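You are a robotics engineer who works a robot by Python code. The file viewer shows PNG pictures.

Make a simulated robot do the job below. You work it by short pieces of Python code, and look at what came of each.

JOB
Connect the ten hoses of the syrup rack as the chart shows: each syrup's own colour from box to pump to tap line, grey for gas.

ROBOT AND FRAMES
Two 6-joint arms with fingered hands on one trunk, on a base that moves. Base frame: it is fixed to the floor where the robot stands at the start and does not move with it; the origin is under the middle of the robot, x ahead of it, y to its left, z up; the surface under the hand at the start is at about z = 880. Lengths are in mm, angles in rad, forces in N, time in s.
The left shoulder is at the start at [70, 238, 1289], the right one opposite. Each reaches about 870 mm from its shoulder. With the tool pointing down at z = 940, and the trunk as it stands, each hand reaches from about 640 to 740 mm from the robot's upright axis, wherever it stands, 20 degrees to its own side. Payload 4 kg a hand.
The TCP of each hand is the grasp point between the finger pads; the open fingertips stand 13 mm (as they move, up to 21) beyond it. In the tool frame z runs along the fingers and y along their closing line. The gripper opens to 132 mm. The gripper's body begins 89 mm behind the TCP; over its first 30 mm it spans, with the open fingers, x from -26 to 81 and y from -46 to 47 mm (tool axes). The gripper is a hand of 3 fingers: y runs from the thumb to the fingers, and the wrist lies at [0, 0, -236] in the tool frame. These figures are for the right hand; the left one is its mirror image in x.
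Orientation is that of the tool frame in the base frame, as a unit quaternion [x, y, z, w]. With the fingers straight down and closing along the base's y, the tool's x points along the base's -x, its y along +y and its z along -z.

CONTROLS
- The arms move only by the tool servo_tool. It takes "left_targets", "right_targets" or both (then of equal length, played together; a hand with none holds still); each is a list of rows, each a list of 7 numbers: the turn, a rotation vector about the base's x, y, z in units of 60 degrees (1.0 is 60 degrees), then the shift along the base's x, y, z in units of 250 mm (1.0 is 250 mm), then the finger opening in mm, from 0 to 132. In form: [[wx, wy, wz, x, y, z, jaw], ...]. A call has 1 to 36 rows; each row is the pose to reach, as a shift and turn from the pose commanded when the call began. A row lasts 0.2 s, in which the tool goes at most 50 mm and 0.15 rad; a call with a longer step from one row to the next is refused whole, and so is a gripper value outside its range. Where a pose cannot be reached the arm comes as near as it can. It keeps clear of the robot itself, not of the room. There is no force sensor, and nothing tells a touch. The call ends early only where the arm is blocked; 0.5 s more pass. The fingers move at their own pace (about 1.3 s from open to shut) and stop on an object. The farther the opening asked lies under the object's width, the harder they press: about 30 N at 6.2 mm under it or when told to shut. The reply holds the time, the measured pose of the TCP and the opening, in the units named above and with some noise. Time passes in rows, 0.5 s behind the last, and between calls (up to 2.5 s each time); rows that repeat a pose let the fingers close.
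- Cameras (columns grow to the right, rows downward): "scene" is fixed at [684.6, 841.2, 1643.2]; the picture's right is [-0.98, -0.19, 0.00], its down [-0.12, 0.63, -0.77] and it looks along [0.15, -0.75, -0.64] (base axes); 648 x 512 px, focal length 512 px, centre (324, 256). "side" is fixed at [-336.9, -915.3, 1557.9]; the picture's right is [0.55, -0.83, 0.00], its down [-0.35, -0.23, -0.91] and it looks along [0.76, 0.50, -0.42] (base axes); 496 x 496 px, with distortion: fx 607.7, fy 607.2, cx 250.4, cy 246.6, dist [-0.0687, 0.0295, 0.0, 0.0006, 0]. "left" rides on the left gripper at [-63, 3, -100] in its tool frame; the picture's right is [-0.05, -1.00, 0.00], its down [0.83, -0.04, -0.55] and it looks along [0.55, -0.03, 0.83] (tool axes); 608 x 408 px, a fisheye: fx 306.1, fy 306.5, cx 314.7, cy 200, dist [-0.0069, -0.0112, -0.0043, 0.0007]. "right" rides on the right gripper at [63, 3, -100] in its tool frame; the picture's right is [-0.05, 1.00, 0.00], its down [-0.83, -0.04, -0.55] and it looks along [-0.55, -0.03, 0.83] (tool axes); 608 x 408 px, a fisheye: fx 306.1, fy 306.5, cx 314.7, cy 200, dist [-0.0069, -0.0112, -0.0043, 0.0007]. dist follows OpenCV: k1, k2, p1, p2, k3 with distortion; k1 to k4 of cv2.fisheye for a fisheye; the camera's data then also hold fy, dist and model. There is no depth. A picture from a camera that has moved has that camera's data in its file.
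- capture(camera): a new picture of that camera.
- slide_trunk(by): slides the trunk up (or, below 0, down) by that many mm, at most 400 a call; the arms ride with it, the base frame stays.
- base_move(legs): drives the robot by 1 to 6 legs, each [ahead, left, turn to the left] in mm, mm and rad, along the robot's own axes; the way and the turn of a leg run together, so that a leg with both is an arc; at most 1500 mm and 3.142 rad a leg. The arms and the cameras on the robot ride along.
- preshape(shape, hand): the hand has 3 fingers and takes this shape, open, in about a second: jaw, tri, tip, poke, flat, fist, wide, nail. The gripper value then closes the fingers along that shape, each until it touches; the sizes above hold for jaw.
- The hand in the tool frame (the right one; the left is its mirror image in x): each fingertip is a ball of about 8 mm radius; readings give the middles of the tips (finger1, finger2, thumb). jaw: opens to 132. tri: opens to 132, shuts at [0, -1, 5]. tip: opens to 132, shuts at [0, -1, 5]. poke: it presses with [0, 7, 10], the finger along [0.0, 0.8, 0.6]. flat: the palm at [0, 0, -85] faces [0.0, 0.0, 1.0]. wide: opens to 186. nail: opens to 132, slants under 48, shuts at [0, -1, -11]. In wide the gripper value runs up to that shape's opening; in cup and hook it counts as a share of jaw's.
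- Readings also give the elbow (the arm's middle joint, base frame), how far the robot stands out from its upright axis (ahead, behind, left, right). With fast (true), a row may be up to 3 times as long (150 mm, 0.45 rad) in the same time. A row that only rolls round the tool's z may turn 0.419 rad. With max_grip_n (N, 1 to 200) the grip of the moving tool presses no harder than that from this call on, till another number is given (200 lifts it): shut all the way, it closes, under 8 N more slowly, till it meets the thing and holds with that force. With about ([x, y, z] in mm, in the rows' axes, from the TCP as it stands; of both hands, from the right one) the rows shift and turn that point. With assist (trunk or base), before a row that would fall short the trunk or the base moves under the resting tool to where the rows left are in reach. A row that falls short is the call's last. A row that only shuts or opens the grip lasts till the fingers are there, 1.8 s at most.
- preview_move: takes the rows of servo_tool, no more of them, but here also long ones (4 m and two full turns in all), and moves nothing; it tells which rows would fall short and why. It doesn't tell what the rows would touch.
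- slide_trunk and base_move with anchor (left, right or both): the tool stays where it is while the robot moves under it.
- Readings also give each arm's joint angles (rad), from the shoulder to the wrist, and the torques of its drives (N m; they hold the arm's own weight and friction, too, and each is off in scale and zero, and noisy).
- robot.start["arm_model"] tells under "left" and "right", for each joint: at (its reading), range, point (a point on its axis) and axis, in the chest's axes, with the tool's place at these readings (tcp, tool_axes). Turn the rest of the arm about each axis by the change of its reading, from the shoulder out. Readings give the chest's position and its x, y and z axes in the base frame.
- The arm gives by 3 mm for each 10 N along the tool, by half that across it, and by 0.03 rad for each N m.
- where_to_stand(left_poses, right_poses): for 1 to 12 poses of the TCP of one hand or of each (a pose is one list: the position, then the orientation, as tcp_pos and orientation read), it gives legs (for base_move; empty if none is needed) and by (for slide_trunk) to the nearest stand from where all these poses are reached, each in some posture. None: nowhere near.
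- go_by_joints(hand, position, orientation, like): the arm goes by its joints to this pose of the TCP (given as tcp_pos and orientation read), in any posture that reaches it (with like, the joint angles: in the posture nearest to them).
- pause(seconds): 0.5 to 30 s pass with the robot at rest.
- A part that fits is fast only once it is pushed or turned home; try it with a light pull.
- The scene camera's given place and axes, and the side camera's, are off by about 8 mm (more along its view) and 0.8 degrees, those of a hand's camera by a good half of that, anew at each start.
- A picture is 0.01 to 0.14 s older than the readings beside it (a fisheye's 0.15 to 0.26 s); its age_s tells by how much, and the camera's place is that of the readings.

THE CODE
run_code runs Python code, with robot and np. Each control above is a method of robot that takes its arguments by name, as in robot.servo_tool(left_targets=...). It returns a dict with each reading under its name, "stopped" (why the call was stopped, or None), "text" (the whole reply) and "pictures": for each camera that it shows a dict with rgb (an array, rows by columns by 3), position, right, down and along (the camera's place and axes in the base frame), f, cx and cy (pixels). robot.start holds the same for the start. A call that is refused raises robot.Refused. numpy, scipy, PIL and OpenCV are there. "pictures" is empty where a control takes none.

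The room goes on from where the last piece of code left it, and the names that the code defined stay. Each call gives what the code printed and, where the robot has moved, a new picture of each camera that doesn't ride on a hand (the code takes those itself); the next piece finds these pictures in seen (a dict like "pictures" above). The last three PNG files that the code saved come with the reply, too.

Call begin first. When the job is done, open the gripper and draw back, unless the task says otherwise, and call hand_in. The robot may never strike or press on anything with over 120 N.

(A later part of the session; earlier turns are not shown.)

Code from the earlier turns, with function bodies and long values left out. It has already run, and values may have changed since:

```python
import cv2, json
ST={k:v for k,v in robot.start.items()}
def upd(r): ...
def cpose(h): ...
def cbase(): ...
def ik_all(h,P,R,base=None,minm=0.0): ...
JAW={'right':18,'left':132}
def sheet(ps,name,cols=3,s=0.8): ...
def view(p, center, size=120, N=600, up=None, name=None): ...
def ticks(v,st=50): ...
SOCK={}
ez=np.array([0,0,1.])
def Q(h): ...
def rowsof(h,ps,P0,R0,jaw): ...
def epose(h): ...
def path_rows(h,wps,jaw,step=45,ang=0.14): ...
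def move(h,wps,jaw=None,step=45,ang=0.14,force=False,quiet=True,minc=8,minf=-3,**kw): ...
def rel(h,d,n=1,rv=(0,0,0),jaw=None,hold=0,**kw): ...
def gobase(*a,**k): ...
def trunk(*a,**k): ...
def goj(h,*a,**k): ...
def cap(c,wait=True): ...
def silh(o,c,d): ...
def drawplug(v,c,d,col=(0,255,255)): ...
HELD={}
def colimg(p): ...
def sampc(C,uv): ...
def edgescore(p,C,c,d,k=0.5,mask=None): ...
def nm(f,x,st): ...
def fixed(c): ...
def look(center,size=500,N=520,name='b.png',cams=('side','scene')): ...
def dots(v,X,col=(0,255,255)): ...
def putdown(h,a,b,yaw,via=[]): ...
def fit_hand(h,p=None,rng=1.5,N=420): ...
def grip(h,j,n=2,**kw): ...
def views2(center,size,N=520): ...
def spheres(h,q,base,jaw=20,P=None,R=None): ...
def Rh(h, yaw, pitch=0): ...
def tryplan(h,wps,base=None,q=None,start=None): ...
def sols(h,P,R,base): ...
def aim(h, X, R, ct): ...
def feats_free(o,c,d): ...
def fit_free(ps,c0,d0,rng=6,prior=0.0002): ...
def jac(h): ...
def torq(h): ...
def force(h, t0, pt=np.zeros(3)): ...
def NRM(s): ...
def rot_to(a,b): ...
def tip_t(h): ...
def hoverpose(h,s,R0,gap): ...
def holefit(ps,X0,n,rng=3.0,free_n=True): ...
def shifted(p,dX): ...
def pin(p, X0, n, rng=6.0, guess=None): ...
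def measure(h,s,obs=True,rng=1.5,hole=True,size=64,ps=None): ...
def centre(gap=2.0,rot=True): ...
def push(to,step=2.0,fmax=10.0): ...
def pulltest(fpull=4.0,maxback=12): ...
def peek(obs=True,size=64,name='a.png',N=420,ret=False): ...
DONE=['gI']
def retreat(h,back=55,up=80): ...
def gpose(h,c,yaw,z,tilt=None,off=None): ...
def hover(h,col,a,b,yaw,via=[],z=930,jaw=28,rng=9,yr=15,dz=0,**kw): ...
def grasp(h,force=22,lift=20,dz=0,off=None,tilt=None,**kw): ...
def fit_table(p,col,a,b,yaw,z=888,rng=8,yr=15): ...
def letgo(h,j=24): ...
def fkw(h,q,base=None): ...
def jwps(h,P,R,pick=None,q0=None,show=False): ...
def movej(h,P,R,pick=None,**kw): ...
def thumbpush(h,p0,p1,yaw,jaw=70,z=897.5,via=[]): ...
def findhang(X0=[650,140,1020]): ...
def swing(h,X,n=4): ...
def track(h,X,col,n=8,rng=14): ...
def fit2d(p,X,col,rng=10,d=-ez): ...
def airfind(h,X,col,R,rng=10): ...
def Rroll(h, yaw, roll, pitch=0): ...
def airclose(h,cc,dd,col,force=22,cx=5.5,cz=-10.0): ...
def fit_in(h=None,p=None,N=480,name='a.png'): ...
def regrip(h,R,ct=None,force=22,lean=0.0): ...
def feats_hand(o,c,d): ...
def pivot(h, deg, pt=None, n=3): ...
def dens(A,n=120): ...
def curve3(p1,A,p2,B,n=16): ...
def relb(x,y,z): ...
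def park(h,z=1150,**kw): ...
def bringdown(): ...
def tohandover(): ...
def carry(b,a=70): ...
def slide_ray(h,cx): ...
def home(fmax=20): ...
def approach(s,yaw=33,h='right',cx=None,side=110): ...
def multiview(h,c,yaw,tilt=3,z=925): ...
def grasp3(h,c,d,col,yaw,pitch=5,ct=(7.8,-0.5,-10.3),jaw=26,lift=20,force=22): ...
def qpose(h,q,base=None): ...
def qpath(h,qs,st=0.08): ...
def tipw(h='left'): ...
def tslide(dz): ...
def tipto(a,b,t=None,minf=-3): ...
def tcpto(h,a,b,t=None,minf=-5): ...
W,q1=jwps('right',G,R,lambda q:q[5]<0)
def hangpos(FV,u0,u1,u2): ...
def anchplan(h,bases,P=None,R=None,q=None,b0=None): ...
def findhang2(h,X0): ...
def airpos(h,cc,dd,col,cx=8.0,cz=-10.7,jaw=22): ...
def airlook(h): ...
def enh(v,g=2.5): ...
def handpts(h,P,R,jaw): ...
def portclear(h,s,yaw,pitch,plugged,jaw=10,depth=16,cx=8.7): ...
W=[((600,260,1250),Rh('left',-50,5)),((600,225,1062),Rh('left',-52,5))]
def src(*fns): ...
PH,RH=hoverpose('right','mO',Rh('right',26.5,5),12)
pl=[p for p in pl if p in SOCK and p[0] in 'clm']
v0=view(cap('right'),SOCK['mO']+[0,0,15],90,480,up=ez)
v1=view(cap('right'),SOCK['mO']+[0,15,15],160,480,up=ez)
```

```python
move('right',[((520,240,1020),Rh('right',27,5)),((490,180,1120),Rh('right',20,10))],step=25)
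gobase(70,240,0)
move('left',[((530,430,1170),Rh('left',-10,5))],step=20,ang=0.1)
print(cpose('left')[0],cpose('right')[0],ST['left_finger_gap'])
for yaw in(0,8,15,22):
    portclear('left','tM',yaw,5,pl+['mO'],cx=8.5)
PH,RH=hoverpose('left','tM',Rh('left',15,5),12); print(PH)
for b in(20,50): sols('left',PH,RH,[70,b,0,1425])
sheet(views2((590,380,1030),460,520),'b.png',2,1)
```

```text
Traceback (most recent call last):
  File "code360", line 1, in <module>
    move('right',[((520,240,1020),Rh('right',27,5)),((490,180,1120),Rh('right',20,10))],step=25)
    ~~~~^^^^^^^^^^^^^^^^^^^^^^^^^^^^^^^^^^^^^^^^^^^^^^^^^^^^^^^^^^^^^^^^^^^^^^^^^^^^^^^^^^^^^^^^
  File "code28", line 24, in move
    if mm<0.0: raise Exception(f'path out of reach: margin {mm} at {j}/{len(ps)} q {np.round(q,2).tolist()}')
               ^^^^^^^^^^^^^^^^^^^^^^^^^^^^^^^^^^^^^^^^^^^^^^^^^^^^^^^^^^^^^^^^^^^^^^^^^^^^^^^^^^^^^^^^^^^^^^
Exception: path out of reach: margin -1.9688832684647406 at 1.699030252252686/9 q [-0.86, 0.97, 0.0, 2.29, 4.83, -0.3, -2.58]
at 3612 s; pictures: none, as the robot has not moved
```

```python
print(np.round(Q('right'),2).tolist())
tryplan('right',[((520,260,1020),Rh('right',32,5)),((520,230,1110),Rh('right',45,15))])
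move('right',[((520,260,1020),Rh('right',32,5)),((520,230,1110),Rh('right',45,15))],step=25)
gobase(70,240,0)
print(np.round(Q('left'),2).tolist())
tryplan('left',[((560,430,1170),Rh('left',-15,10))])
for yaw in(0,8,15,22):
    portclear('left','tM',yaw,5,pl+['mO'],cx=8.5)
PH,RH=hoverpose('left','tM',Rh('left',15,5),12); print(PH)
for b in(20,50): 
    for z in(1350,1425,1488): print(b,z); sols('left',PH,RH,[70,b,0,z])
sheet(views2((590,380,1030),460,520),'b.png',2,1)
```

```text
[-0.36, 0.0, 0.0, 1.66, 1.93, -0.5, -0.4]
right margin 0.4 jump 0.28 [-0.52, 0.9, 0.0, 2.11, 1.98, -0.37, 0.28] [(99.6, 'counter', 'hand'), (52.9, 'taps', 'finger')]
base [ 70.2 244.7] 0.005 1426
[-0.35, 0.11, 0.0, 2.24, 1.36, -1.0, 0.44]
left margin 0.13 jump 0.21 [-0.44, 0.05, 0.0, 2.38, 0.46, -0.59, 1.18] [(84.1, 'loops', 'cam'), (3.6, 'loops', 'finger')]
left tM 0 5 {'pumps': (2.1, 'f'), 'taps': (1.3, 'f')}
left tM 8 5 {'pumps': (6.8, 'f'), 'taps': (1.3, 'f')}
left tM 15 5 {'taps': (1.2, 'f')}
left tM 22 5 {'taps': (1.0, 'f')}
[585.3 303.6 978.3]
20 1350
left [-0.4, -0.07, 0.0, 1.91, 1.57, 0.24, -0.1] 0.33 [(65.6, 'counter', 'hand'), (30.8, 'taps', 'finger')]
20 1425
left [-0.34, -0.05, 0.0, 1.62, 0.86, 0.34, 0.66] 0.35 [(65.6, 'counter', 'hand'), (30.8, 'taps', 'finger')]
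left [-0.34, -0.05, 0.0, 1.62, -2.28, -0.34, -2.48] 0.35 [(65.6, 'counter', 'hand'), (30.8, 'taps', 'finger')]
20 1488
left [-0.24, -0.04, 0.0, 1.32, 0.57, 0.49, 0.98] 0.36 [(65.6, 'counter', 'hand'), (30.8, 'taps', 'finger')]
left [-0.24, -0.04, 0.0, 1.32, -2.57, -0.49, -2.16] 0.29 [(65.6, 'counter', 'hand'), (30.8, 'taps', 'finger')]
50 1350
left [-0.4, -0.19, 0.0, 1.9, 1.39, 0.2, -0.03] 0.21 [(65.6, 'counter', 'hand'), (30.8, 'taps', 'finger')]
50 1425
left [-0.34, -0.14, 0.0, 1.61, 0.75, 0.34, 0.69] 0.26 [(65.6, 'counter', 'hand'), (30.8, 'taps', 'finger')]
left [-0.34, -0.14, 0.0, 1.61, -2.4, -0.34, -2.46] 0.26 [(65.6, 'counter', 'hand'), (30.8, 'taps', 'finger')]
50 1488
left [-0.24, -0.11, 0.0, 1.31, 0.52, 0.51, 0.96] 0.29 [(65.6, 'counter', 'hand'), (30.8, 'taps', 'finger')]
left [-0.24, -0.11, 0.0, 1.31, -2.62, -0.51, -2.18] 0.24 [(65.6, 'counter', 'hand'), (30.8, 'taps', 'finger')]
at 3617 s; pictures: scene, side, b.png
```

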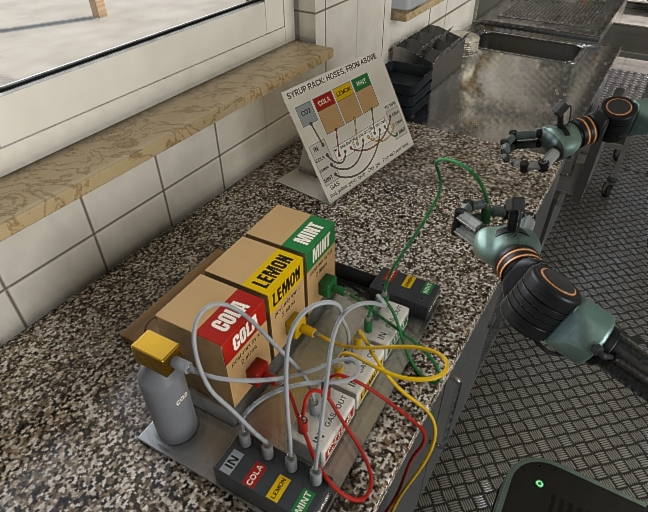

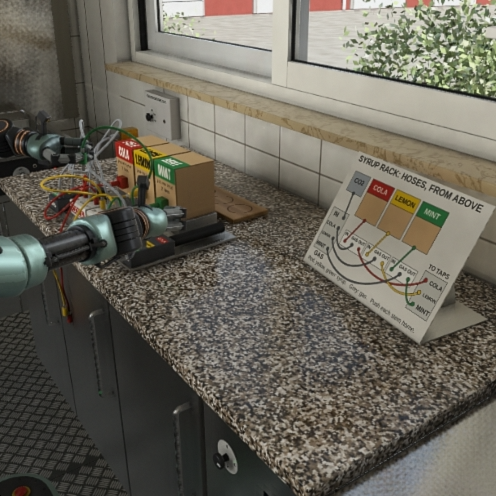

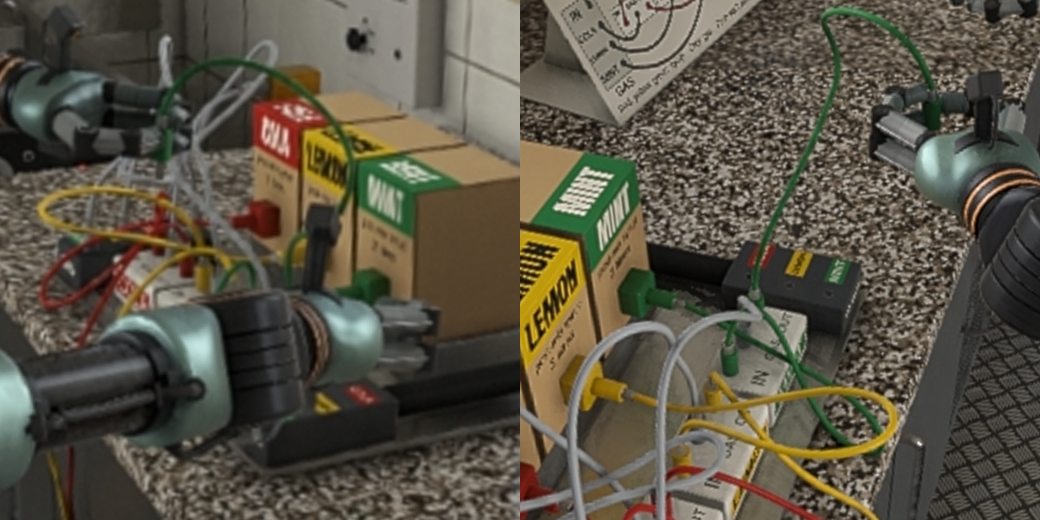

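```python
for yaw in(8,12):
  PH,RH=hoverpose('left','tM',Rh('left',yaw,5),12)
  for bb in([70,-100,0,1425],[70,-170,0,1425],[100,-170,0,1425],[100,-100,0.25,1425],[100,-170,0.25,1380]):
    print(yaw,bb); sols('left',PH,RH,bb)
print(cpose('left')[0],cpose('right')[0],cbase())
```

```text
8 [70, -100, 0, 1425]
left [-0.35, 0.37, 0.0, 1.55, 0.81, 0.32, 1.11] 0.77 [(66.3, 'counter', 'hand'), (29.1, 'pumps', 'finger')]
left [-0.35, 0.37, 0.0, 1.55, -2.33, -0.32, -2.03] 0.53 [(66.3, 'counter', 'hand'), (29.1, 'pumps', 'finger')]
8 [70, -170, 0, 1425]
left [-0.33, 0.53, 0.0, 1.43, 0.74, 0.38, 1.36] 0.83 [(66.3, 'counter', 'hand'), (29.1, 'pumps', 'finger')]
left [-0.33, 0.53, 0.0, 1.43, -2.4, -0.38, -1.78] 0.46 [(66.3, 'counter', 'hand'), (29.1, 'pumps', 'finger')]
8 [100, -170, 0, 1425]
left [-0.42, 0.56, 0.0, 1.49, 0.82, 0.43, 1.31] 0.73 [(66.3, 'counter', 'hand'), (29.1, 'pumps', 'finger')]
left [-0.42, 0.56, 0.0, 1.49, -2.33, -0.43, -1.83] 0.54 [(66.3, 'counter', 'hand'), (29.1, 'pumps', 'finger')]
8 [100, -100, 0.25, 1425]
left [-0.19, 0.15, 0.0, 1.49, 2.75, -0.23, -1.1] 0.11 [(66.3, 'counter', 'hand'), (29.1, 'pumps', 'finger')]
left [-0.19, 0.15, 0.0, 1.49, -0.39, 0.23, 2.04] 0.55 [(66.3, 'counter', 'hand'), (29.1, 'pumps', 'finger')]
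8 [100, -170, 0.25, 1380]
left [-0.18, 0.36, 0.0, 1.56, 2.71, -0.15, -0.84] 0.15 [(66.3, 'counter', 'hand'), (29.1, 'pumps', 'finger')]
left [-0.18, 0.36, 0.0, 1.56, -0.43, 0.15, 2.3] 0.7 [(66.3, 'counter', 'hand'), (29.1, 'pumps', 'finger')]
12 [70, -100, 0, 1425]
left [-0.34, 0.33, 0.0, 1.56, 1.0, 0.34, 0.9] 0.73 [(66.0, 'counter', 'hand'), (30.2, 'pumps', 'finger')]
left [-0.34, 0.33, 0.0, 1.56, -2.14, -0.34, -2.25] 0.72 [(66.0, 'counter', 'hand'), (30.2, 'pumps', 'finger')]
12 [70, -170, 0, 1425]
left [-0.32, 0.5, 0.0, 1.45, 0.94, 0.38, 1.14] 0.83 [(66.0, 'counter', 'hand'), (30.2, 'pumps', 'finger')]
left [-0.32, 0.5, 0.0, 1.45, -2.2, -0.38, -2.0] 0.66 [(66.0, 'counter', 'hand'), (30.2, 'pumps', 'finger')]
12 [100, -170, 0, 1425]
left [-0.42, 0.53, 0.0, 1.52, 0.99, 0.43, 1.12] 0.73 [(66.0, 'counter', 'hand'), (30.2, 'pumps', 'finger')]
left [-0.42, 0.53, 0.0, 1.52, -2.15, -0.43, -2.02] 0.71 [(66.0, 'counter', 'hand'), (30.2, 'pumps', 'finger')]
12 [100, -100, 0.25, 1425]
left [-0.2, 0.11, 0.0, 1.5, -0.12, 0.2, 1.74] 0.51 [(66.0, 'counter', 'hand'), (30.2, 'pumps', 'finger')]
12 [100, -170, 0.25, 1380]
left [-0.18, 0.32, 0.0, 1.59, -0.01, 0.1, 1.85] 0.72 [(66.0, 'counter', 'hand'), (30.2, 'pumps', 'finger')]
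[ 495.1  295.2 1167.7] [ 523.6   20.4 1111.8] [  70.2  244.8    0.  1426.3]
at 3617 s; pictures: none, as the robot has not moved
```

```python
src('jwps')
q=anchplan('left',[[70,-70,0]])
gobase(70,-70,0,anchor='left')
print(cpose('left')[0],ST['left_finger_gap'])
W,q1=jwps('left',np.array([575,290,1080.]),Rh('left',12,5),lambda q:q[5]>0 and abs(q[4]-1.3)<1.3)
print(np.round(q1,2).tolist()); print([np.round(w[0]).tolist() for w in W]); print([np.round(w[1][:,0],2).tolist() for w in W])
```

```text
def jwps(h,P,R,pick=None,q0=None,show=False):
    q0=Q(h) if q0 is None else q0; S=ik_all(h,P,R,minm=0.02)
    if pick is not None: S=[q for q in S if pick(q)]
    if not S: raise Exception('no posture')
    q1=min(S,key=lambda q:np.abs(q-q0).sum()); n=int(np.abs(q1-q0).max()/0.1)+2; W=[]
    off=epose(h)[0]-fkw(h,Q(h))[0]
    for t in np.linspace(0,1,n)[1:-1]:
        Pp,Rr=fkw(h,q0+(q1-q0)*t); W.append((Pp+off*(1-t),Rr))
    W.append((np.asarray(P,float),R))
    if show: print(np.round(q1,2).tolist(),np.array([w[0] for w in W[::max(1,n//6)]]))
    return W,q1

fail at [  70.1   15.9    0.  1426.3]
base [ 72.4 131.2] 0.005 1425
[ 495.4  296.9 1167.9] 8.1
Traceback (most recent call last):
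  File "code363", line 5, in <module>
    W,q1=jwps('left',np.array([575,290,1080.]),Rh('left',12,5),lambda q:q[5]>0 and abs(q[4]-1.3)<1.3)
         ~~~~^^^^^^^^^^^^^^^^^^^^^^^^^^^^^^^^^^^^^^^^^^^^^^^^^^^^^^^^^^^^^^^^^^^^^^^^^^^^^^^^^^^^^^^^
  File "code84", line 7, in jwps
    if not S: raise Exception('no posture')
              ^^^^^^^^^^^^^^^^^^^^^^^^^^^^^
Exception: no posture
at 3621 s; pictures: scene, side
```

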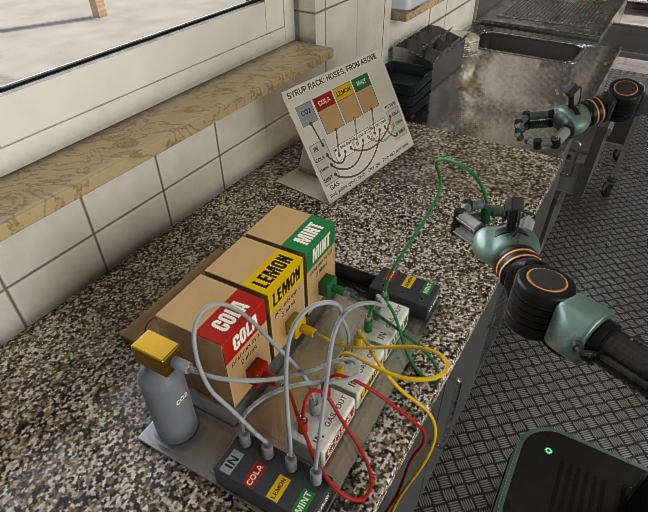

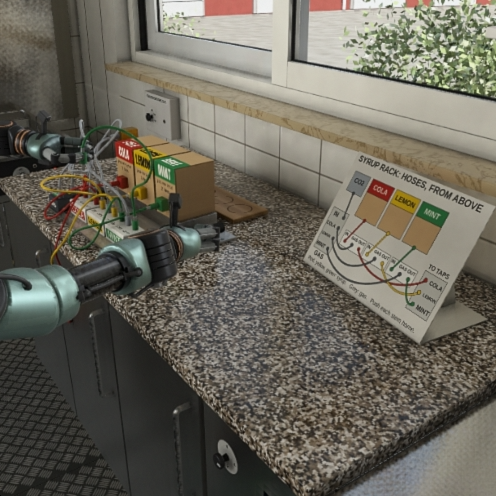

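```python
print(np.round(Q('left'),2).tolist())
q=tryplan('left',[((545,290,1120),Rh('left',-22,5))])
move('left',[((545,290,1120),Rh('left',-22,5))],step=20,ang=0.1)
q=anchplan('left',[[70,-70,0]])
if q is not None:
    gobase(70,-70,0,anchor='left')
    print(cpose('left')[0],ST['left_finger_gap'],np.round(Q('left'),2).tolist())
    W,q1=jwps('left',np.array([575,290,1080.]),Rh('left',14,5),lambda q:q[5]>0 and abs(q[4]-1.3)<1.3)
    print(np.round(q1,2).tolist()); print([np.round(w[0]).tolist() for w in W]); print([np.round(w[1][:,0],2).tolist() for w in W])
```

```text
[-0.46, 0.85, 0.0, 2.15, 2.23, -0.58, 0.05]
left margin 0.29 jump 0.26 [-0.52, 0.05, 0.0, 2.21, 1.09, -0.42, 0.52] [(126.7, 'loops', 'hand'), (111.5, 'loops', 'finger')]
[  70.   -70.     0.  1425.1] -1.38 [-0.77, 1.24, 0.0, 1.97, 4.25, -0.49, -1.7] [(160.3, 'loops', 'cam'), (119.5, 'loops', 'finger')]
base [70. 57.] 0.0 1426
[ 547.1  293.2 1119.2] 8.2 [-0.55, 0.53, 0.0, 2.16, 1.4, -0.12, 0.61]
[-0.45, -0.3, 0.0, 2.01, 1.79, 0.13, -0.48]
[[552.0, 296.0, 1120.0], [556.0, 299.0, 1119.0], [559.0, 302.0, 1118.0], [562.0, 304.0, 1116.0], [565.0, 306.0, 1113.0], [567.0, 306.0, 1109.0], [569.0, 306.0, 1104.0], [571.0, 304.0, 1098.0], [572.0, 301.0, 1092.0], [574.0, 296.0, 1086.0], [575.0, 290.0, 1080.0]]
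[[-0.05, 0.03, -1.0], [-0.02, 0.02, -1.0], [-0.0, 0.02, -1.0], [0.01, 0.02, -1.0], [0.02, 0.01, -1.0], [0.02, 0.01, -1.0], [0.01, 0.01, -1.0], [-0.01, 0.01, -1.0], [-0.03, -0.0, -1.0], [-0.05, -0.01, -1.0], [-0.08, -0.02, -1.0]]
at 3626 s; pictures: scene, side
```

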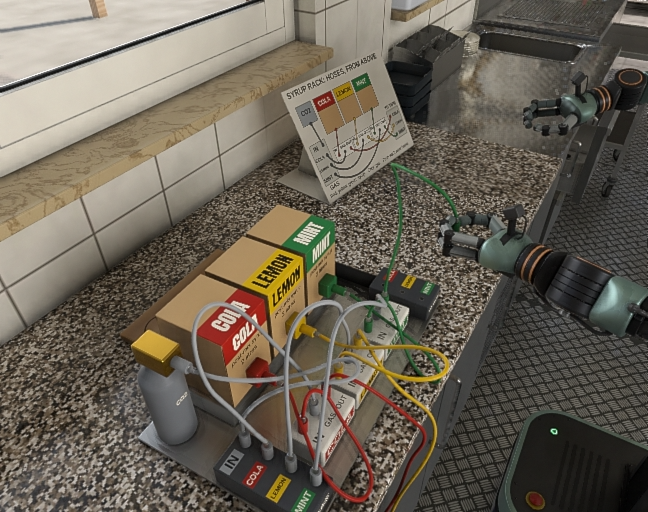

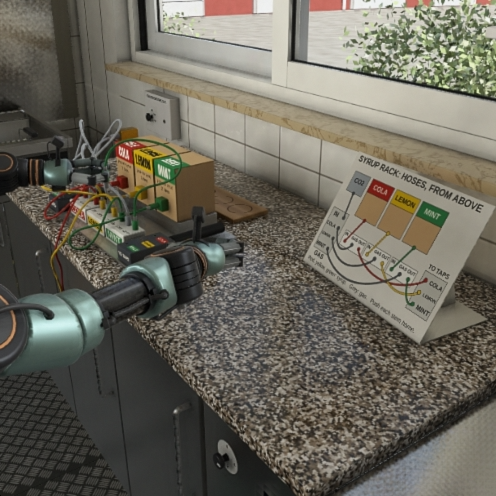

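```python
W,q1=jwps('left',np.array([575,355,1100.]),Rh('left',14,5),lambda q:q[5]>0 and abs(q[4]-1.3)<1.3)
print(np.round(q1,2).tolist())
move('left',W,minc=25,minf=25,step=20,ang=0.1)
print(np.round(Q('left'),2).tolist())
gobase(70,-30,0)
print(cpose('left')[0],ST['left_finger_gap'],np.round(Q('left'),2).tolist())
PH,RH=hoverpose('left','tM',Rh('left',14,5),12)
tryplan('left',[(PH+[-30,-10,40],RH),(PH,RH)])
sheet(views2((620,330,1080),460,520),'b.png',2,1)
```

```text
[-0.45, 0.01, 0.0, 2.1, 2.18, 0.3, -0.59]
Traceback (most recent call last):
  File "code365", line 3, in <module>
    move('left',W,minc=25,minf=25,step=20,ang=0.1)
    ~~~~^^^^^^^^^^^^^^^^^^^^^^^^^^^^^^^^^^^^^^^^^^
  File "code28", line 24, in move
    if mm<0.0: raise Exception(f'path out of reach: margin {mm} at {j}/{len(ps)} q {np.round(q,2).tolist()}')
               ^^^^^^^^^^^^^^^^^^^^^^^^^^^^^^^^^^^^^^^^^^^^^^^^^^^^^^^^^^^^^^^^^^^^^^^^^^^^^^^^^^^^^^^^^^^^^^
Exception: path out of reach: margin -9 at 3/13 q [-0.52, 0.41, 0.0, 2.14, 1.68, -0.02, 0.22]
at 3626 s; pictures: none, as the robot has not moved
```

```python
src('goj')
P=np.array([575,355,1085.]); R=Rh('left',14,5)
S=[q for q in ik_all('left',P,R,minm=0.02) if q[5]>0]; q1=min(S,key=lambda q:np.abs(q-Q('left')).sum()); print(np.round(q1,2).tolist())
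q0=Q('left'); print([np.round(fkw('left',q0+(q1-q0)*t)[0]).tolist() for t in np.linspace(0,1,6)])
```

```text
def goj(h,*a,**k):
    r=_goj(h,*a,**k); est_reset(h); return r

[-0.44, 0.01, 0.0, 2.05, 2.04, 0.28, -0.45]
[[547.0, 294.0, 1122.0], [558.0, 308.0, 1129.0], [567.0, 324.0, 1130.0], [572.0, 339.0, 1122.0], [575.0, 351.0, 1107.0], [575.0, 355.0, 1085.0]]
at 3626 s; pictures: none, as the robot has not moved
```

```python
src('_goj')
goj('left',P,R,like=q1)
print(cpose('left')[0],ST['left_finger_gap'],np.round(Q('left'),2).tolist())
gobase(70,-30,0)
print(cpose('left')[0],ST['left_finger_gap'],np.round(Q('left'),2).tolist())
PH,RH=hoverpose('left','tM',Rh('left',14,5),12)
tryplan('left',[(PH+[-15,-5,40],RH),(PH,RH)])
sheet(views2((620,330,1080),460,520),'b.png',2,1)
```

```text
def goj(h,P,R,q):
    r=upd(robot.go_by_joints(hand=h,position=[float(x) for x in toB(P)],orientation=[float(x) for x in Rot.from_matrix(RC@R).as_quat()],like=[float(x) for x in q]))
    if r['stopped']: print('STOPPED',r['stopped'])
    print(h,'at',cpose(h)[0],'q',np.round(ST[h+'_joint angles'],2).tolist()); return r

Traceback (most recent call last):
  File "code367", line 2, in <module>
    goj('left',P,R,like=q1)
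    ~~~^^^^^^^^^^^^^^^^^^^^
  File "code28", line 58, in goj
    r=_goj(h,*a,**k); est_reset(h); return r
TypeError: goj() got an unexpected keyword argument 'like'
at 3626 s; pictures: none, as the robot has not moved
```

```python
goj('left',P,R,q1)
print(cpose('left')[0],ST['left_finger_gap'],np.round(Q('left'),2).tolist())
gobase(70,-30,0)
print(cpose('left')[0],ST['left_finger_gap'],np.round(Q('left'),2).tolist())
PH,RH=hoverpose('left','tM',Rh('left',14,5),12)
tryplan('left',[(PH+[-15,-5,40],RH),(PH,RH)])
sheet(views2((620,330,1080),460,520),'b.png',2,1)
```

```text
Traceback (most recent call last):
  File "code368", line 1, in <module>
    goj('left',P,R,q1)
    ~~~^^^^^^^^^^^^^^^
  File "code28", line 58, in goj
    r=_goj(h,*a,**k); est_reset(h); return r
  File "code5", line 93, in goj
    r=upd(robot.go_by_joints(hand=h,position=[float(x) for x in toB(P)],orientation=[float(x) for x in Rot.from_matrix(RC@R).as_quat()],like=[float(x) for x in q]))
          ~~~~~~~~~~~~~~~~~~^^^^^^^^^^^^^^^^^^^^^^^^^^^^^^^^^^^^^^^^^^^^^^^^^^^^^^^^^^^^^^^^^^^^^^^^^^^^^^^^^^^^^^^^^^^^^^^^^^^^^^^^^^^^^^^^^^^^^^^^^^^^^^^^^^^^^^^
Refused: it found no way there; nothing moved
at 3626 s; pictures: scene, side
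```

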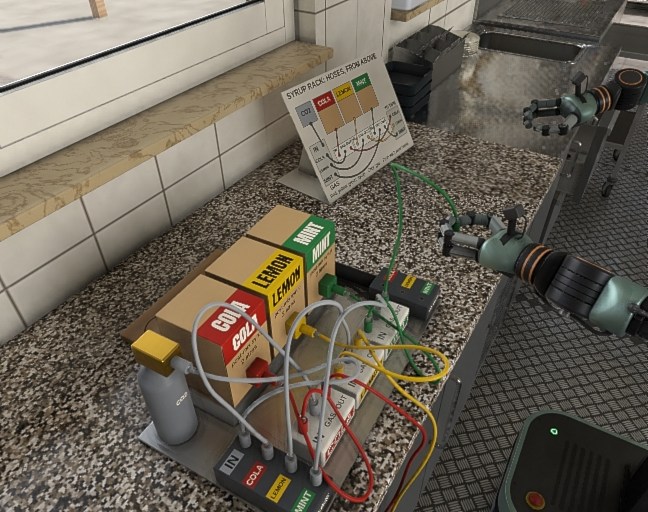

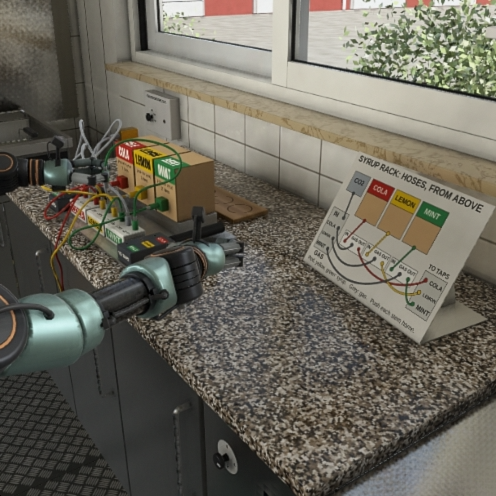

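```python
def prev(h,W,step=20,ang=0.1):
    ps=path_rows(h,W,JAW[h],step,ang); P0,R0=epose(h); r=robot.preview_move(**{h+'_targets':rowsof(h,ps[:36],P0,R0,JAW[h])}); print(len(ps),r['text'][:400] if isinstance(r,dict) else r[:400])
for P in ([575,355,1085.],[600,400,1100],[620,390,1080]):
    W,q1=jwps('left',np.array(P,float),Rh('left',14,5),lambda q:q[5]>0 and abs(q[4]-1.3)<1.3)
    print(P,np.round(q1,2).tolist()); prev('left',W)
```

```text
[575, 355, 1085.0] [-0.44, 0.01, 0.0, 2.05, 2.04, 0.28, -0.45]
11 every row is in reach
left fingertips at the last pose, as now bent (base frame): [[653.0, 148.0, 1098.0], [651.0, 150.0, 1074.0], [647.0, 124.0, 1086.0]]
[600, 400, 1100] [-0.37, 0.23, 0.0, 2.03, 2.23, 0.38, -0.44]
11 every row is in reach
left fingertips at the last pose, as now bent (base frame): [[692.0, 181.0, 1113.0], [690.0, 184.0, 1089.0], [686.0, 158.0, 1101.0]]
[620, 390, 1080] [-0.3, 0.16, 0.0, 1.92, 2.15, 0.33, -0.42]
11 every row is in reach
left fingertips at the last pose, as now bent (base frame): [[707.0, 165.0, 1093.0], [705.0, 167.0, 1069.0], [701.0, 142.0, 1081.0]]
at 3626 s; pictures: scene, side
```

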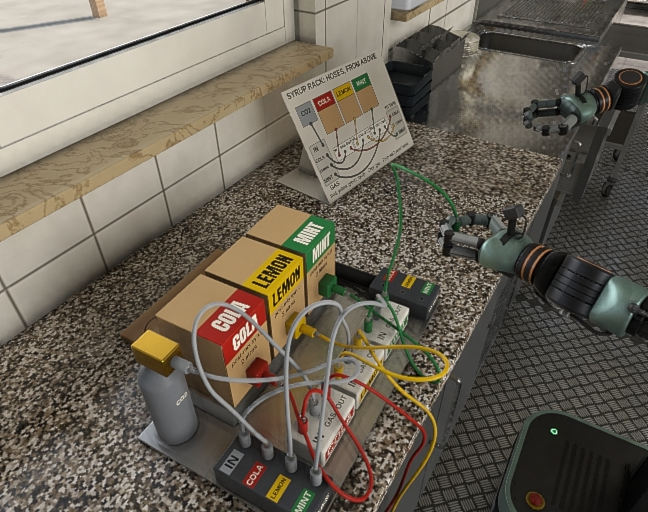

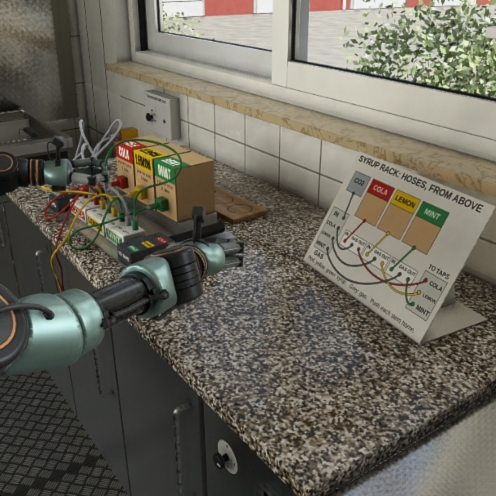

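```python
W,q1=jwps('left',np.array([585,365,1090.]),Rh('left',14,5),lambda q:q[5]>0 and abs(q[4]-1.3)<1.3)
prev('left',W)
move('left',W,force=True,step=20,ang=0.1,quiet=False)
gobase(70,-30,0)
print(cpose('left')[0],ST['left_finger_gap'],np.round(Q('left'),2).tolist())
PH,RH=hoverpose('left','tM',Rh('left',14,5),12)
tryplan('left',[(PH+[-15,-5,40],RH),(PH,RH)])
sheet(views2((620,330,1080),460,520),'b.png',2,1)
```

```text
12 every row is in reach
left fingertips at the last pose, as now bent (base frame): [[665.0, 154.0, 1103.0], [664.0, 156.0, 1079.0], [660.0, 130.0, 1091.0]]
left at [ 583.7  365.  1090.9] err [-1.3 -0.   0.9] 0.006 gap 8.2 q [-0.42, 0.07, 0.0, 2.05, 2.14, 0.31, -0.51] [(130.4, 'loops', 'cam'), (69.1, 'loops', 'finger')]
base [ 68.4 -30. ] -0.003 1425
[ 582.9  279.6 1090.6] 8.2 [-0.42, 0.07, 0.0, 2.05, 2.14, 0.31, -0.51]
left margin 0.5 jump 0.43 [-0.34, 0.11, 0.0, 1.61, 0.99, 0.33, 0.68] [(65.8, 'counter', 'hand'), (30.5, 'pumps', 'finger')]
at 3632 s; pictures: scene, side, b.png
```

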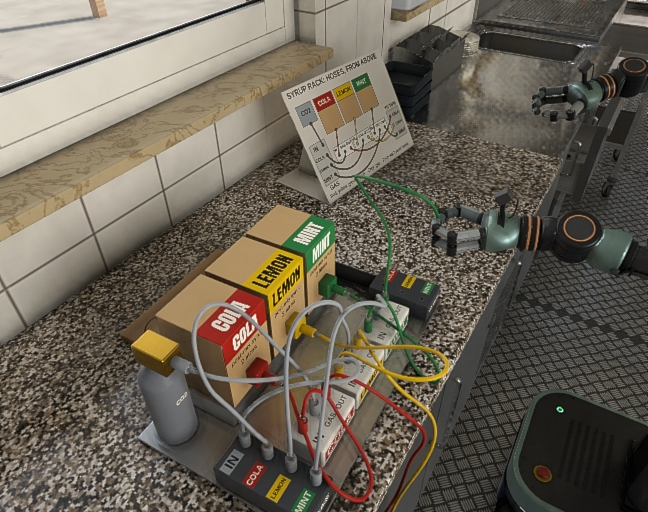

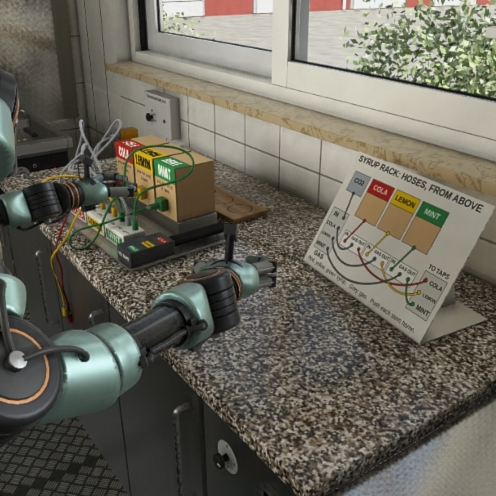

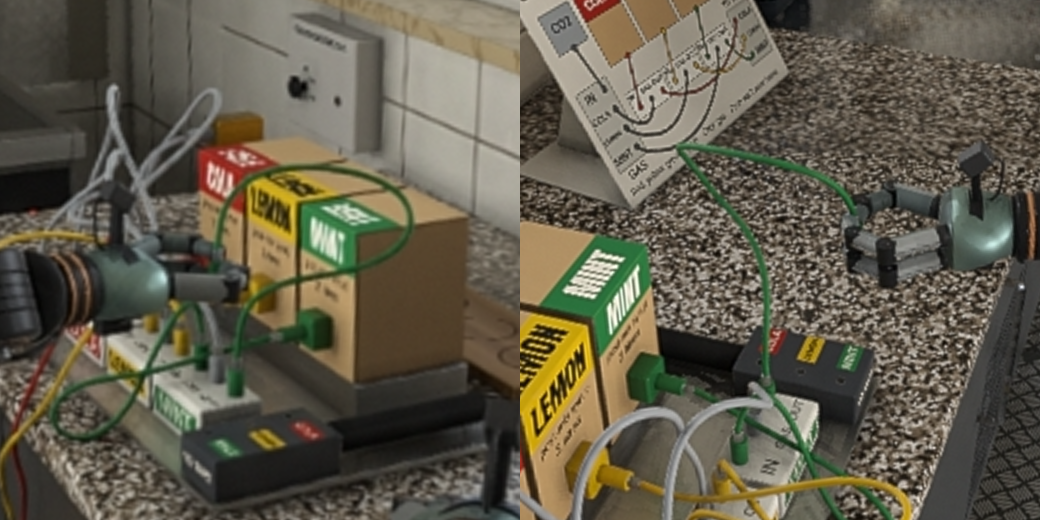

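```python
W=[((570,280,1180),Rroll('left',16,25,-5)),((560,290,1270),Rroll('left',18,65,-12))]
q=tryplan('left',W); prev('left',W)
move('left',W,step=20,ang=0.1); upd(robot.pause(seconds=1.5))
print(ST['left_finger_gap'])
sheet(views2((600,330,1150),520,520),'b.png',2,1)
```

```text
left margin 0.11 jump 0.16 [-0.41, 0.1, 0.0, 2.4, 2.1, 0.43, 0.58] [(177.9, 'taps', 'hand'), (153.2, 'loops', 'finger')]
13 every row is in reach
left fingertips at the last pose, as now bent (base frame): [[617.0, 95.0, 1264.0], [618.0, 74.0, 1253.0], [611.0, 74.0, 1280.0]]
8.2
at 3636 s; pictures: scene, side, b.png
```

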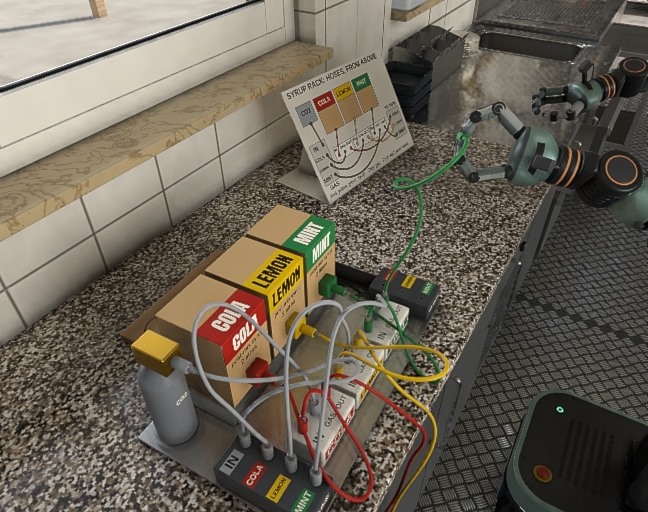

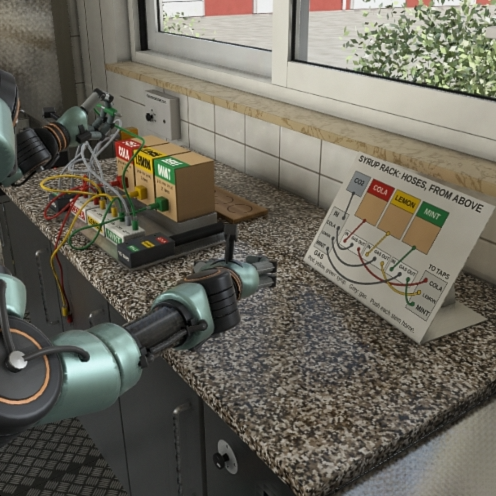

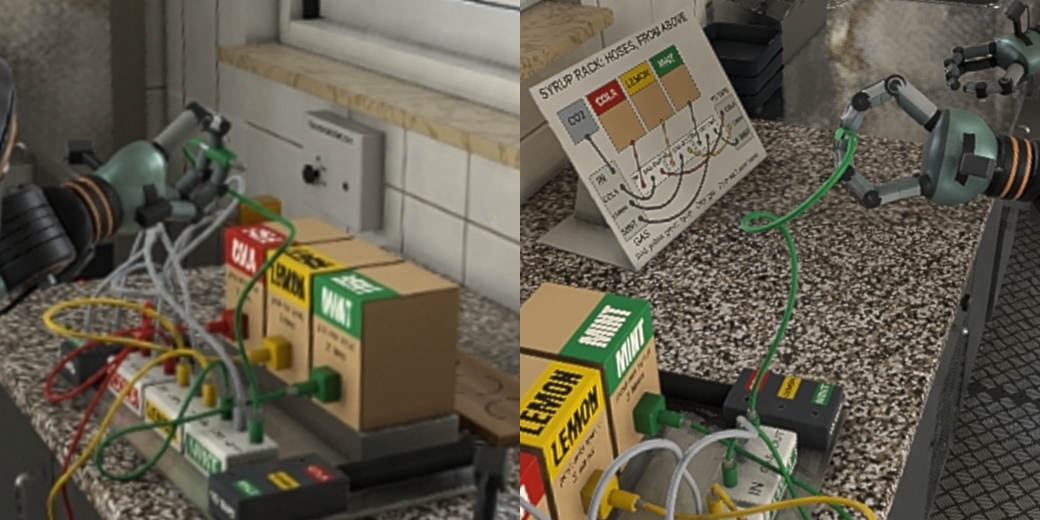

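```python
W=[((545,290,1170),Rroll('left',14,70,-12)),((550,290,1090),Rroll('left',14,60,-5))]
q=tryplan('left',W)
move('left',W,step=20,ang=0.1); upd(robot.pause(seconds=1.5))
print(ST['left_finger_gap'])
sheet(views2((600,330,1100),520,520),'b.png',2,1)
```

```text
left margin 0.18 jump 0.39 [-0.51, 0.11, 0.0, 1.97, 1.09, 0.35, 1.63] [(168.5, 'counter', 'hand'), (105.5, 'taps', 'finger')]
8.2
at 3640 s; pictures: scene, side, b.png
```

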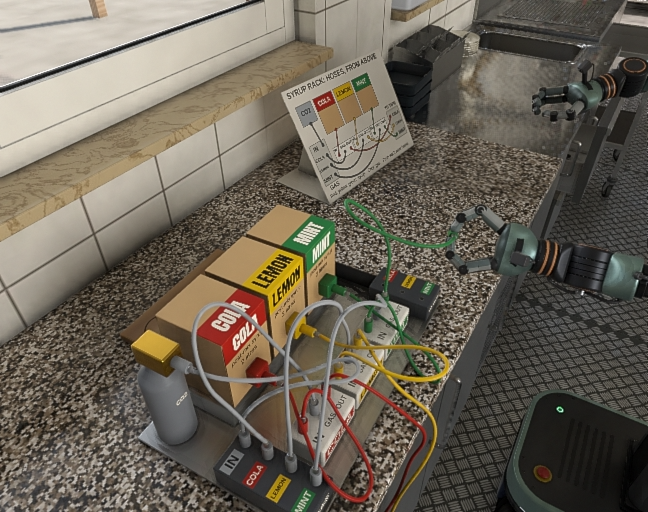

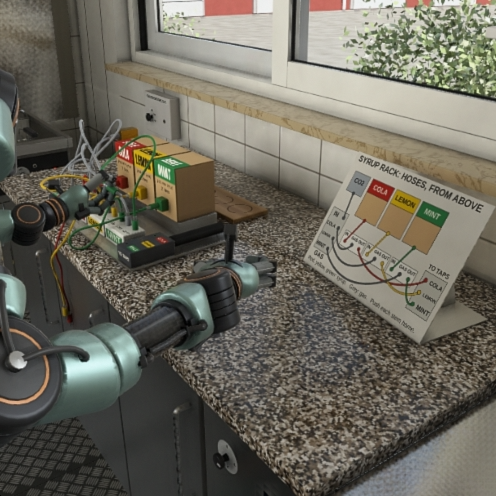

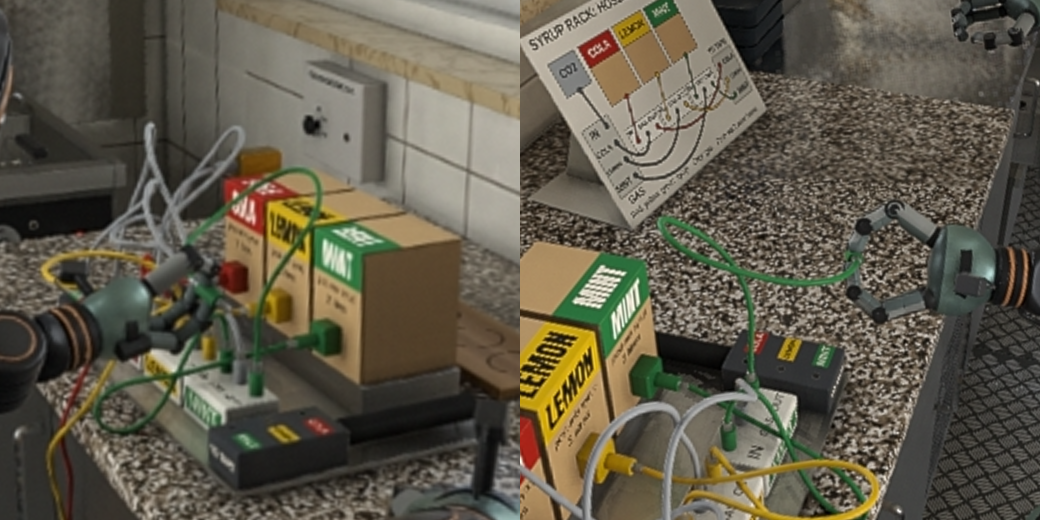

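```python
PH,RH=hoverpose('left','tM',Rh('left',14,5),12)
W=[((570,305,1040),Rroll('left',14,40,0)),(PH+[0,0,25],RH)]
q=tryplan('left',W)
move('left',W,step=15,ang=0.08); upd(robot.pause(seconds=1.5))
print(ST['left_finger_gap'])
sheet(views2((620,330,1050),480,520),'b.png',2,1)
```

```text
left margin 0.53 jump 0.15 [-0.36, 0.12, 0.0, 1.72, 1.22, 0.3, 0.46] [(90.3, 'counter', 'hand'), (53.8, 'pumps', 'finger')]
8.2
at 3646 s; pictures: scene, side, b.png
```

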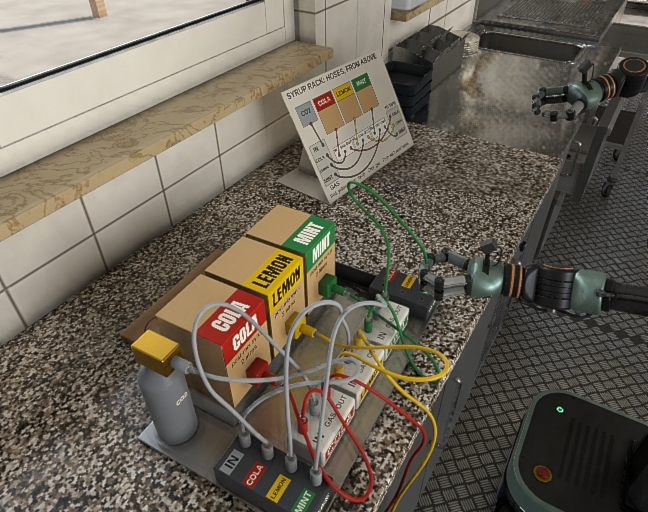

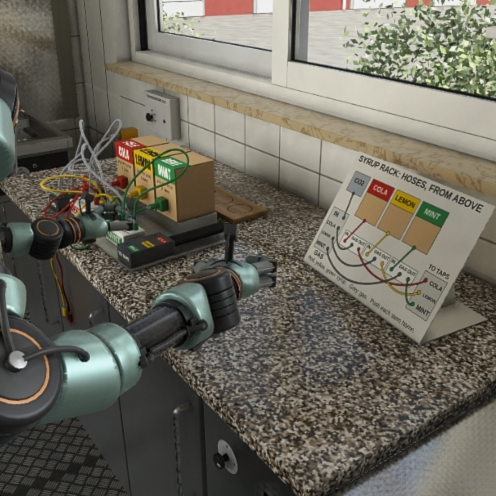

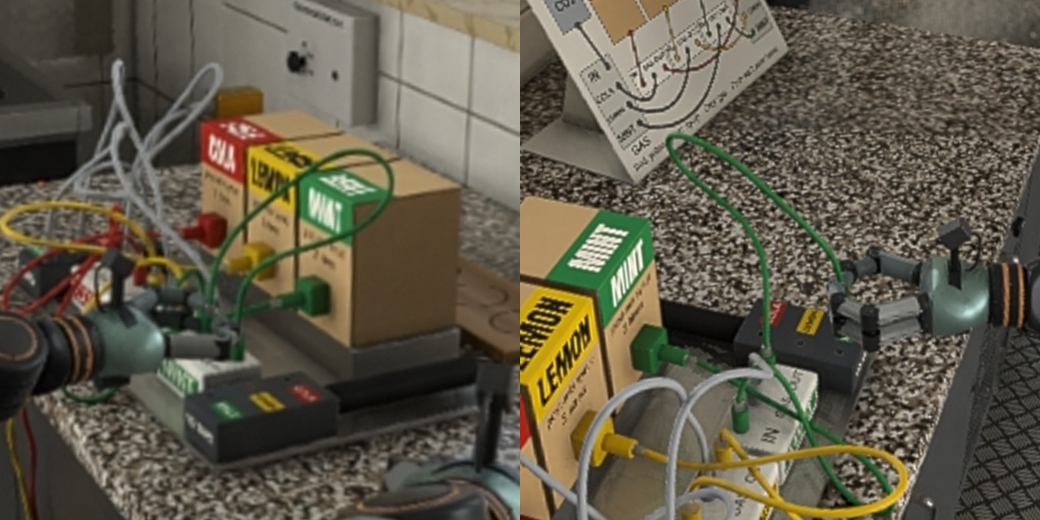

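```python
move('left',[(PH,RH)],step=8)
v=fit_hand('left'); slide_ray('left',8.4)
measure('left','tM',obs=False)
p=cap('left')
sheet([cv2.resize(v['rgb'],(480,480)),ticks(enh(view(p,SOCK['tM']+[0,0,10],64,480,up=ez))),view(p,SOCK['tM']+[20,0,10],200,480,up=ez)],'b.png',3,0.9)
```

```text
left held c [  9.  -1. -11.] yaw -3.7 pitch 5.4 shift [ 0.4 -0.2  0.8 -1.2] score 0.43 y [9.5, 12.0, -13.7]
c_t [  8.4  -0.9 -11.8]
pins [([1.1, -0.1, 0.8], np.float64(0.83))]
tip-hole [ 1.5 -0.8 13.1] axis err deg [ 1.5 -0.7  0. ] c_t [  8.4  -0.9 -11.8] d_t [99.3 -6.5  9.4]
at 3648 s; pictures: scene, side, a.png, b.png
```

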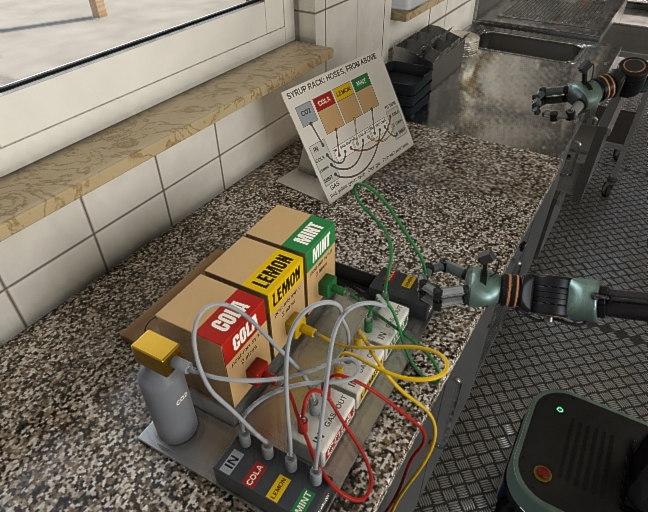

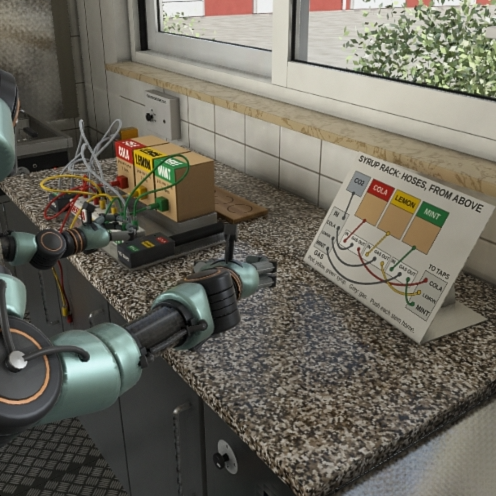

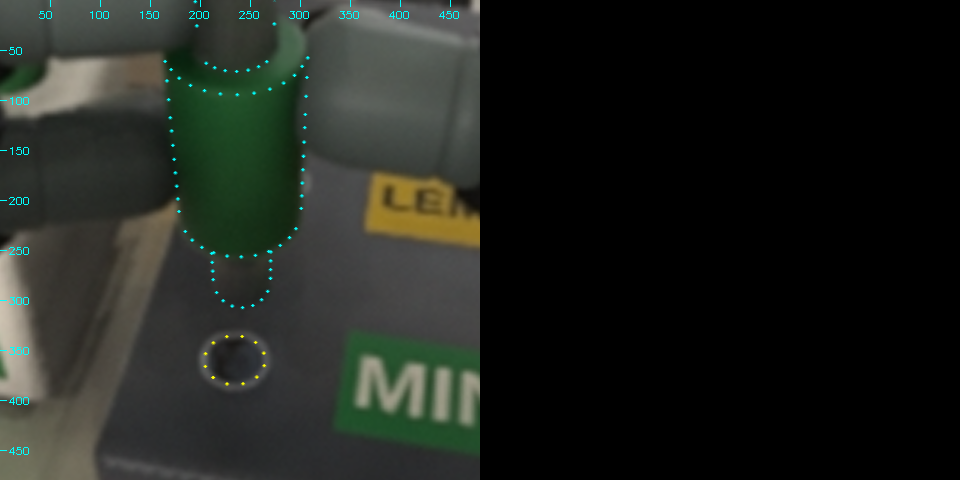

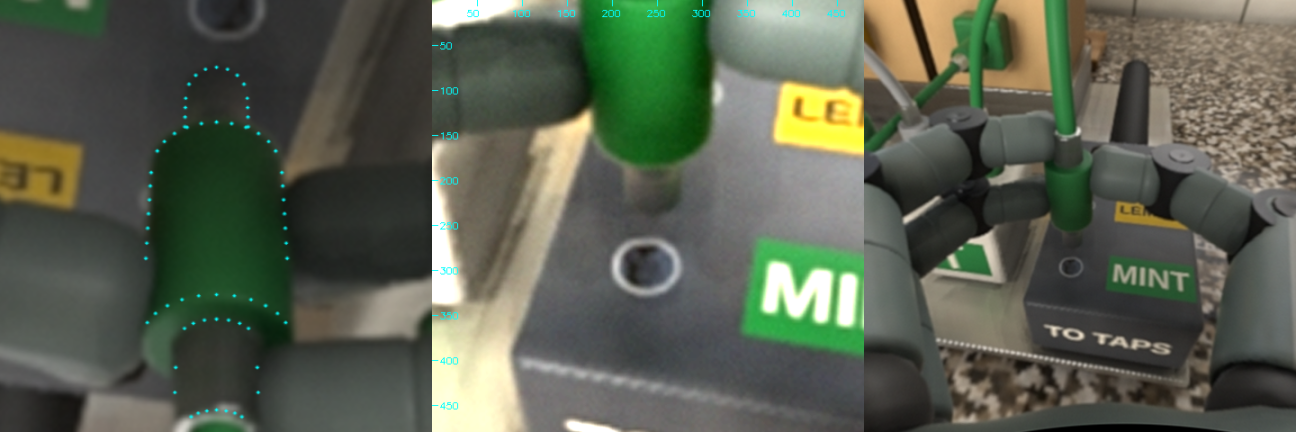

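```python
centre(3); measure('left','tM',obs=False,hole=False); p=cap('left')
sheet([ticks(enh(view(p,SOCK['tM']+[0,0,5],40,480,up=ez)))],'b.png',1,1)
```

```text
tip-hole [ 0.1 -0.   3. ] axis err deg [ 0.2 -0.1  0. ] c_t [  8.4  -0.9 -11.8] d_t [99.3 -6.5  9.4]
at 3651 s; pictures: scene, side, a.png, b.png
```

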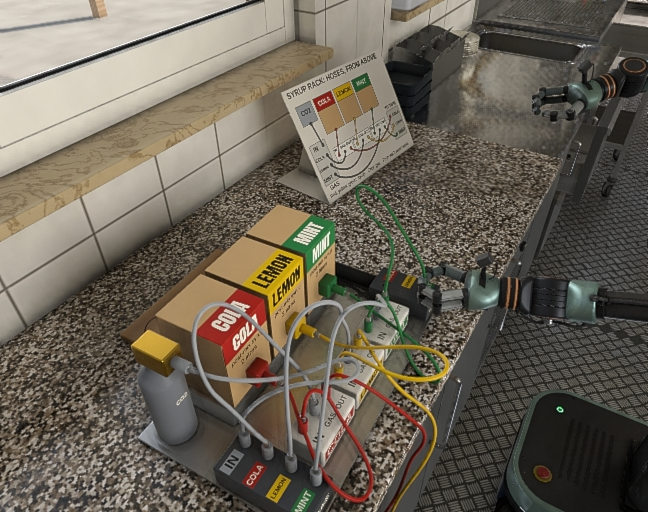

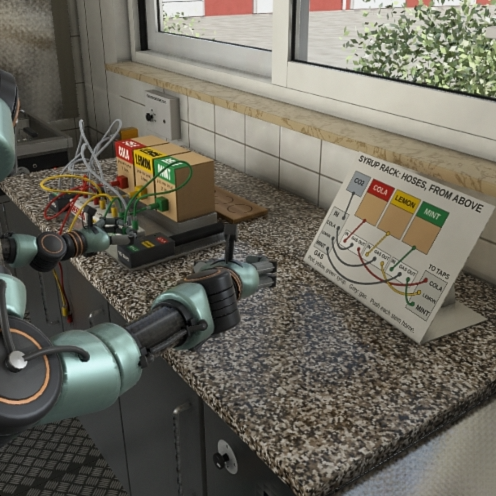

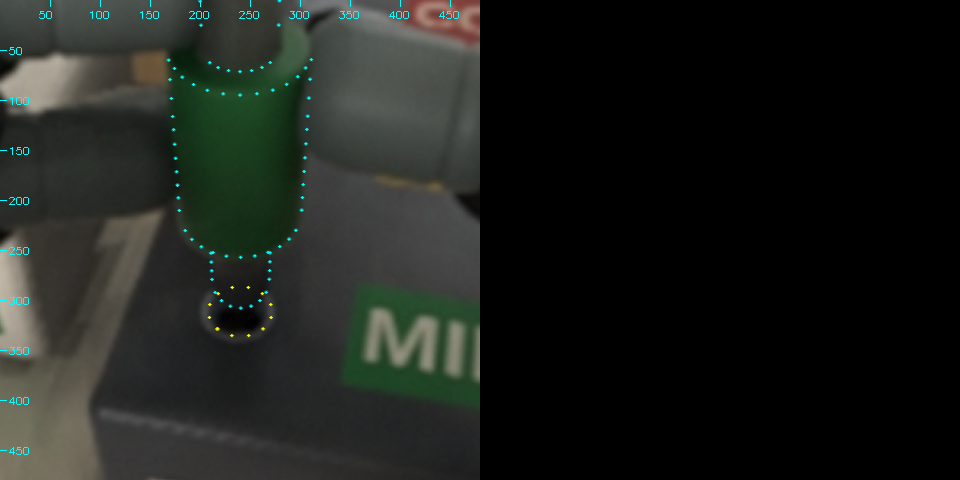

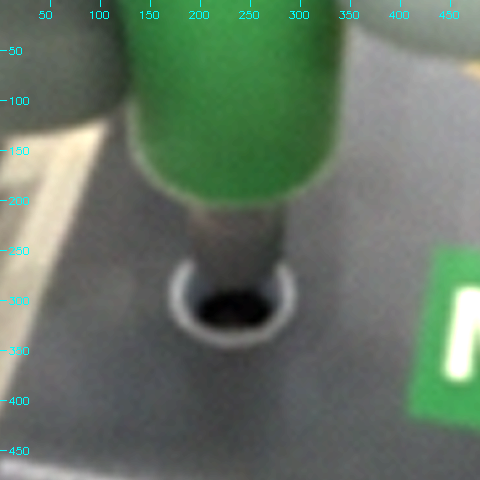

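```python
push(12,1.5,7); fit_in(name='b.png')
```

```text
-1.5/-1.3 F0.2 lat[1, 0, 0] | 0.0/-0.6 F0.3 lat[1, 1, 0] | 1.5/1.0 F0.4 lat[1, 1, 0] | 3.0/3.9 F0.7 lat[2, 1, 0] | 4.5/4.3 F0.4 lat[-1, 0, 0] | 6.0/5.4 F3.1 lat[0, 1, 0] | 7.5/7.0 F4.4 lat[0, 0, 0] | 9.0/7.0 F3.2 lat[1, 1, 0] | 10.5/8.0 F3.3 lat[1, 1, 0] | 12.0/10.1 F5.2 lat[2, 3, 0]
depth 11.2 lean away 1.9 left 1.2 off 0.1 0.1 score 0.49 c_t [  9.3  -0.7 -11.4] d_t [99.5 -8.1  5.6]
at 3659 s; pictures: scene, side, b.png
```

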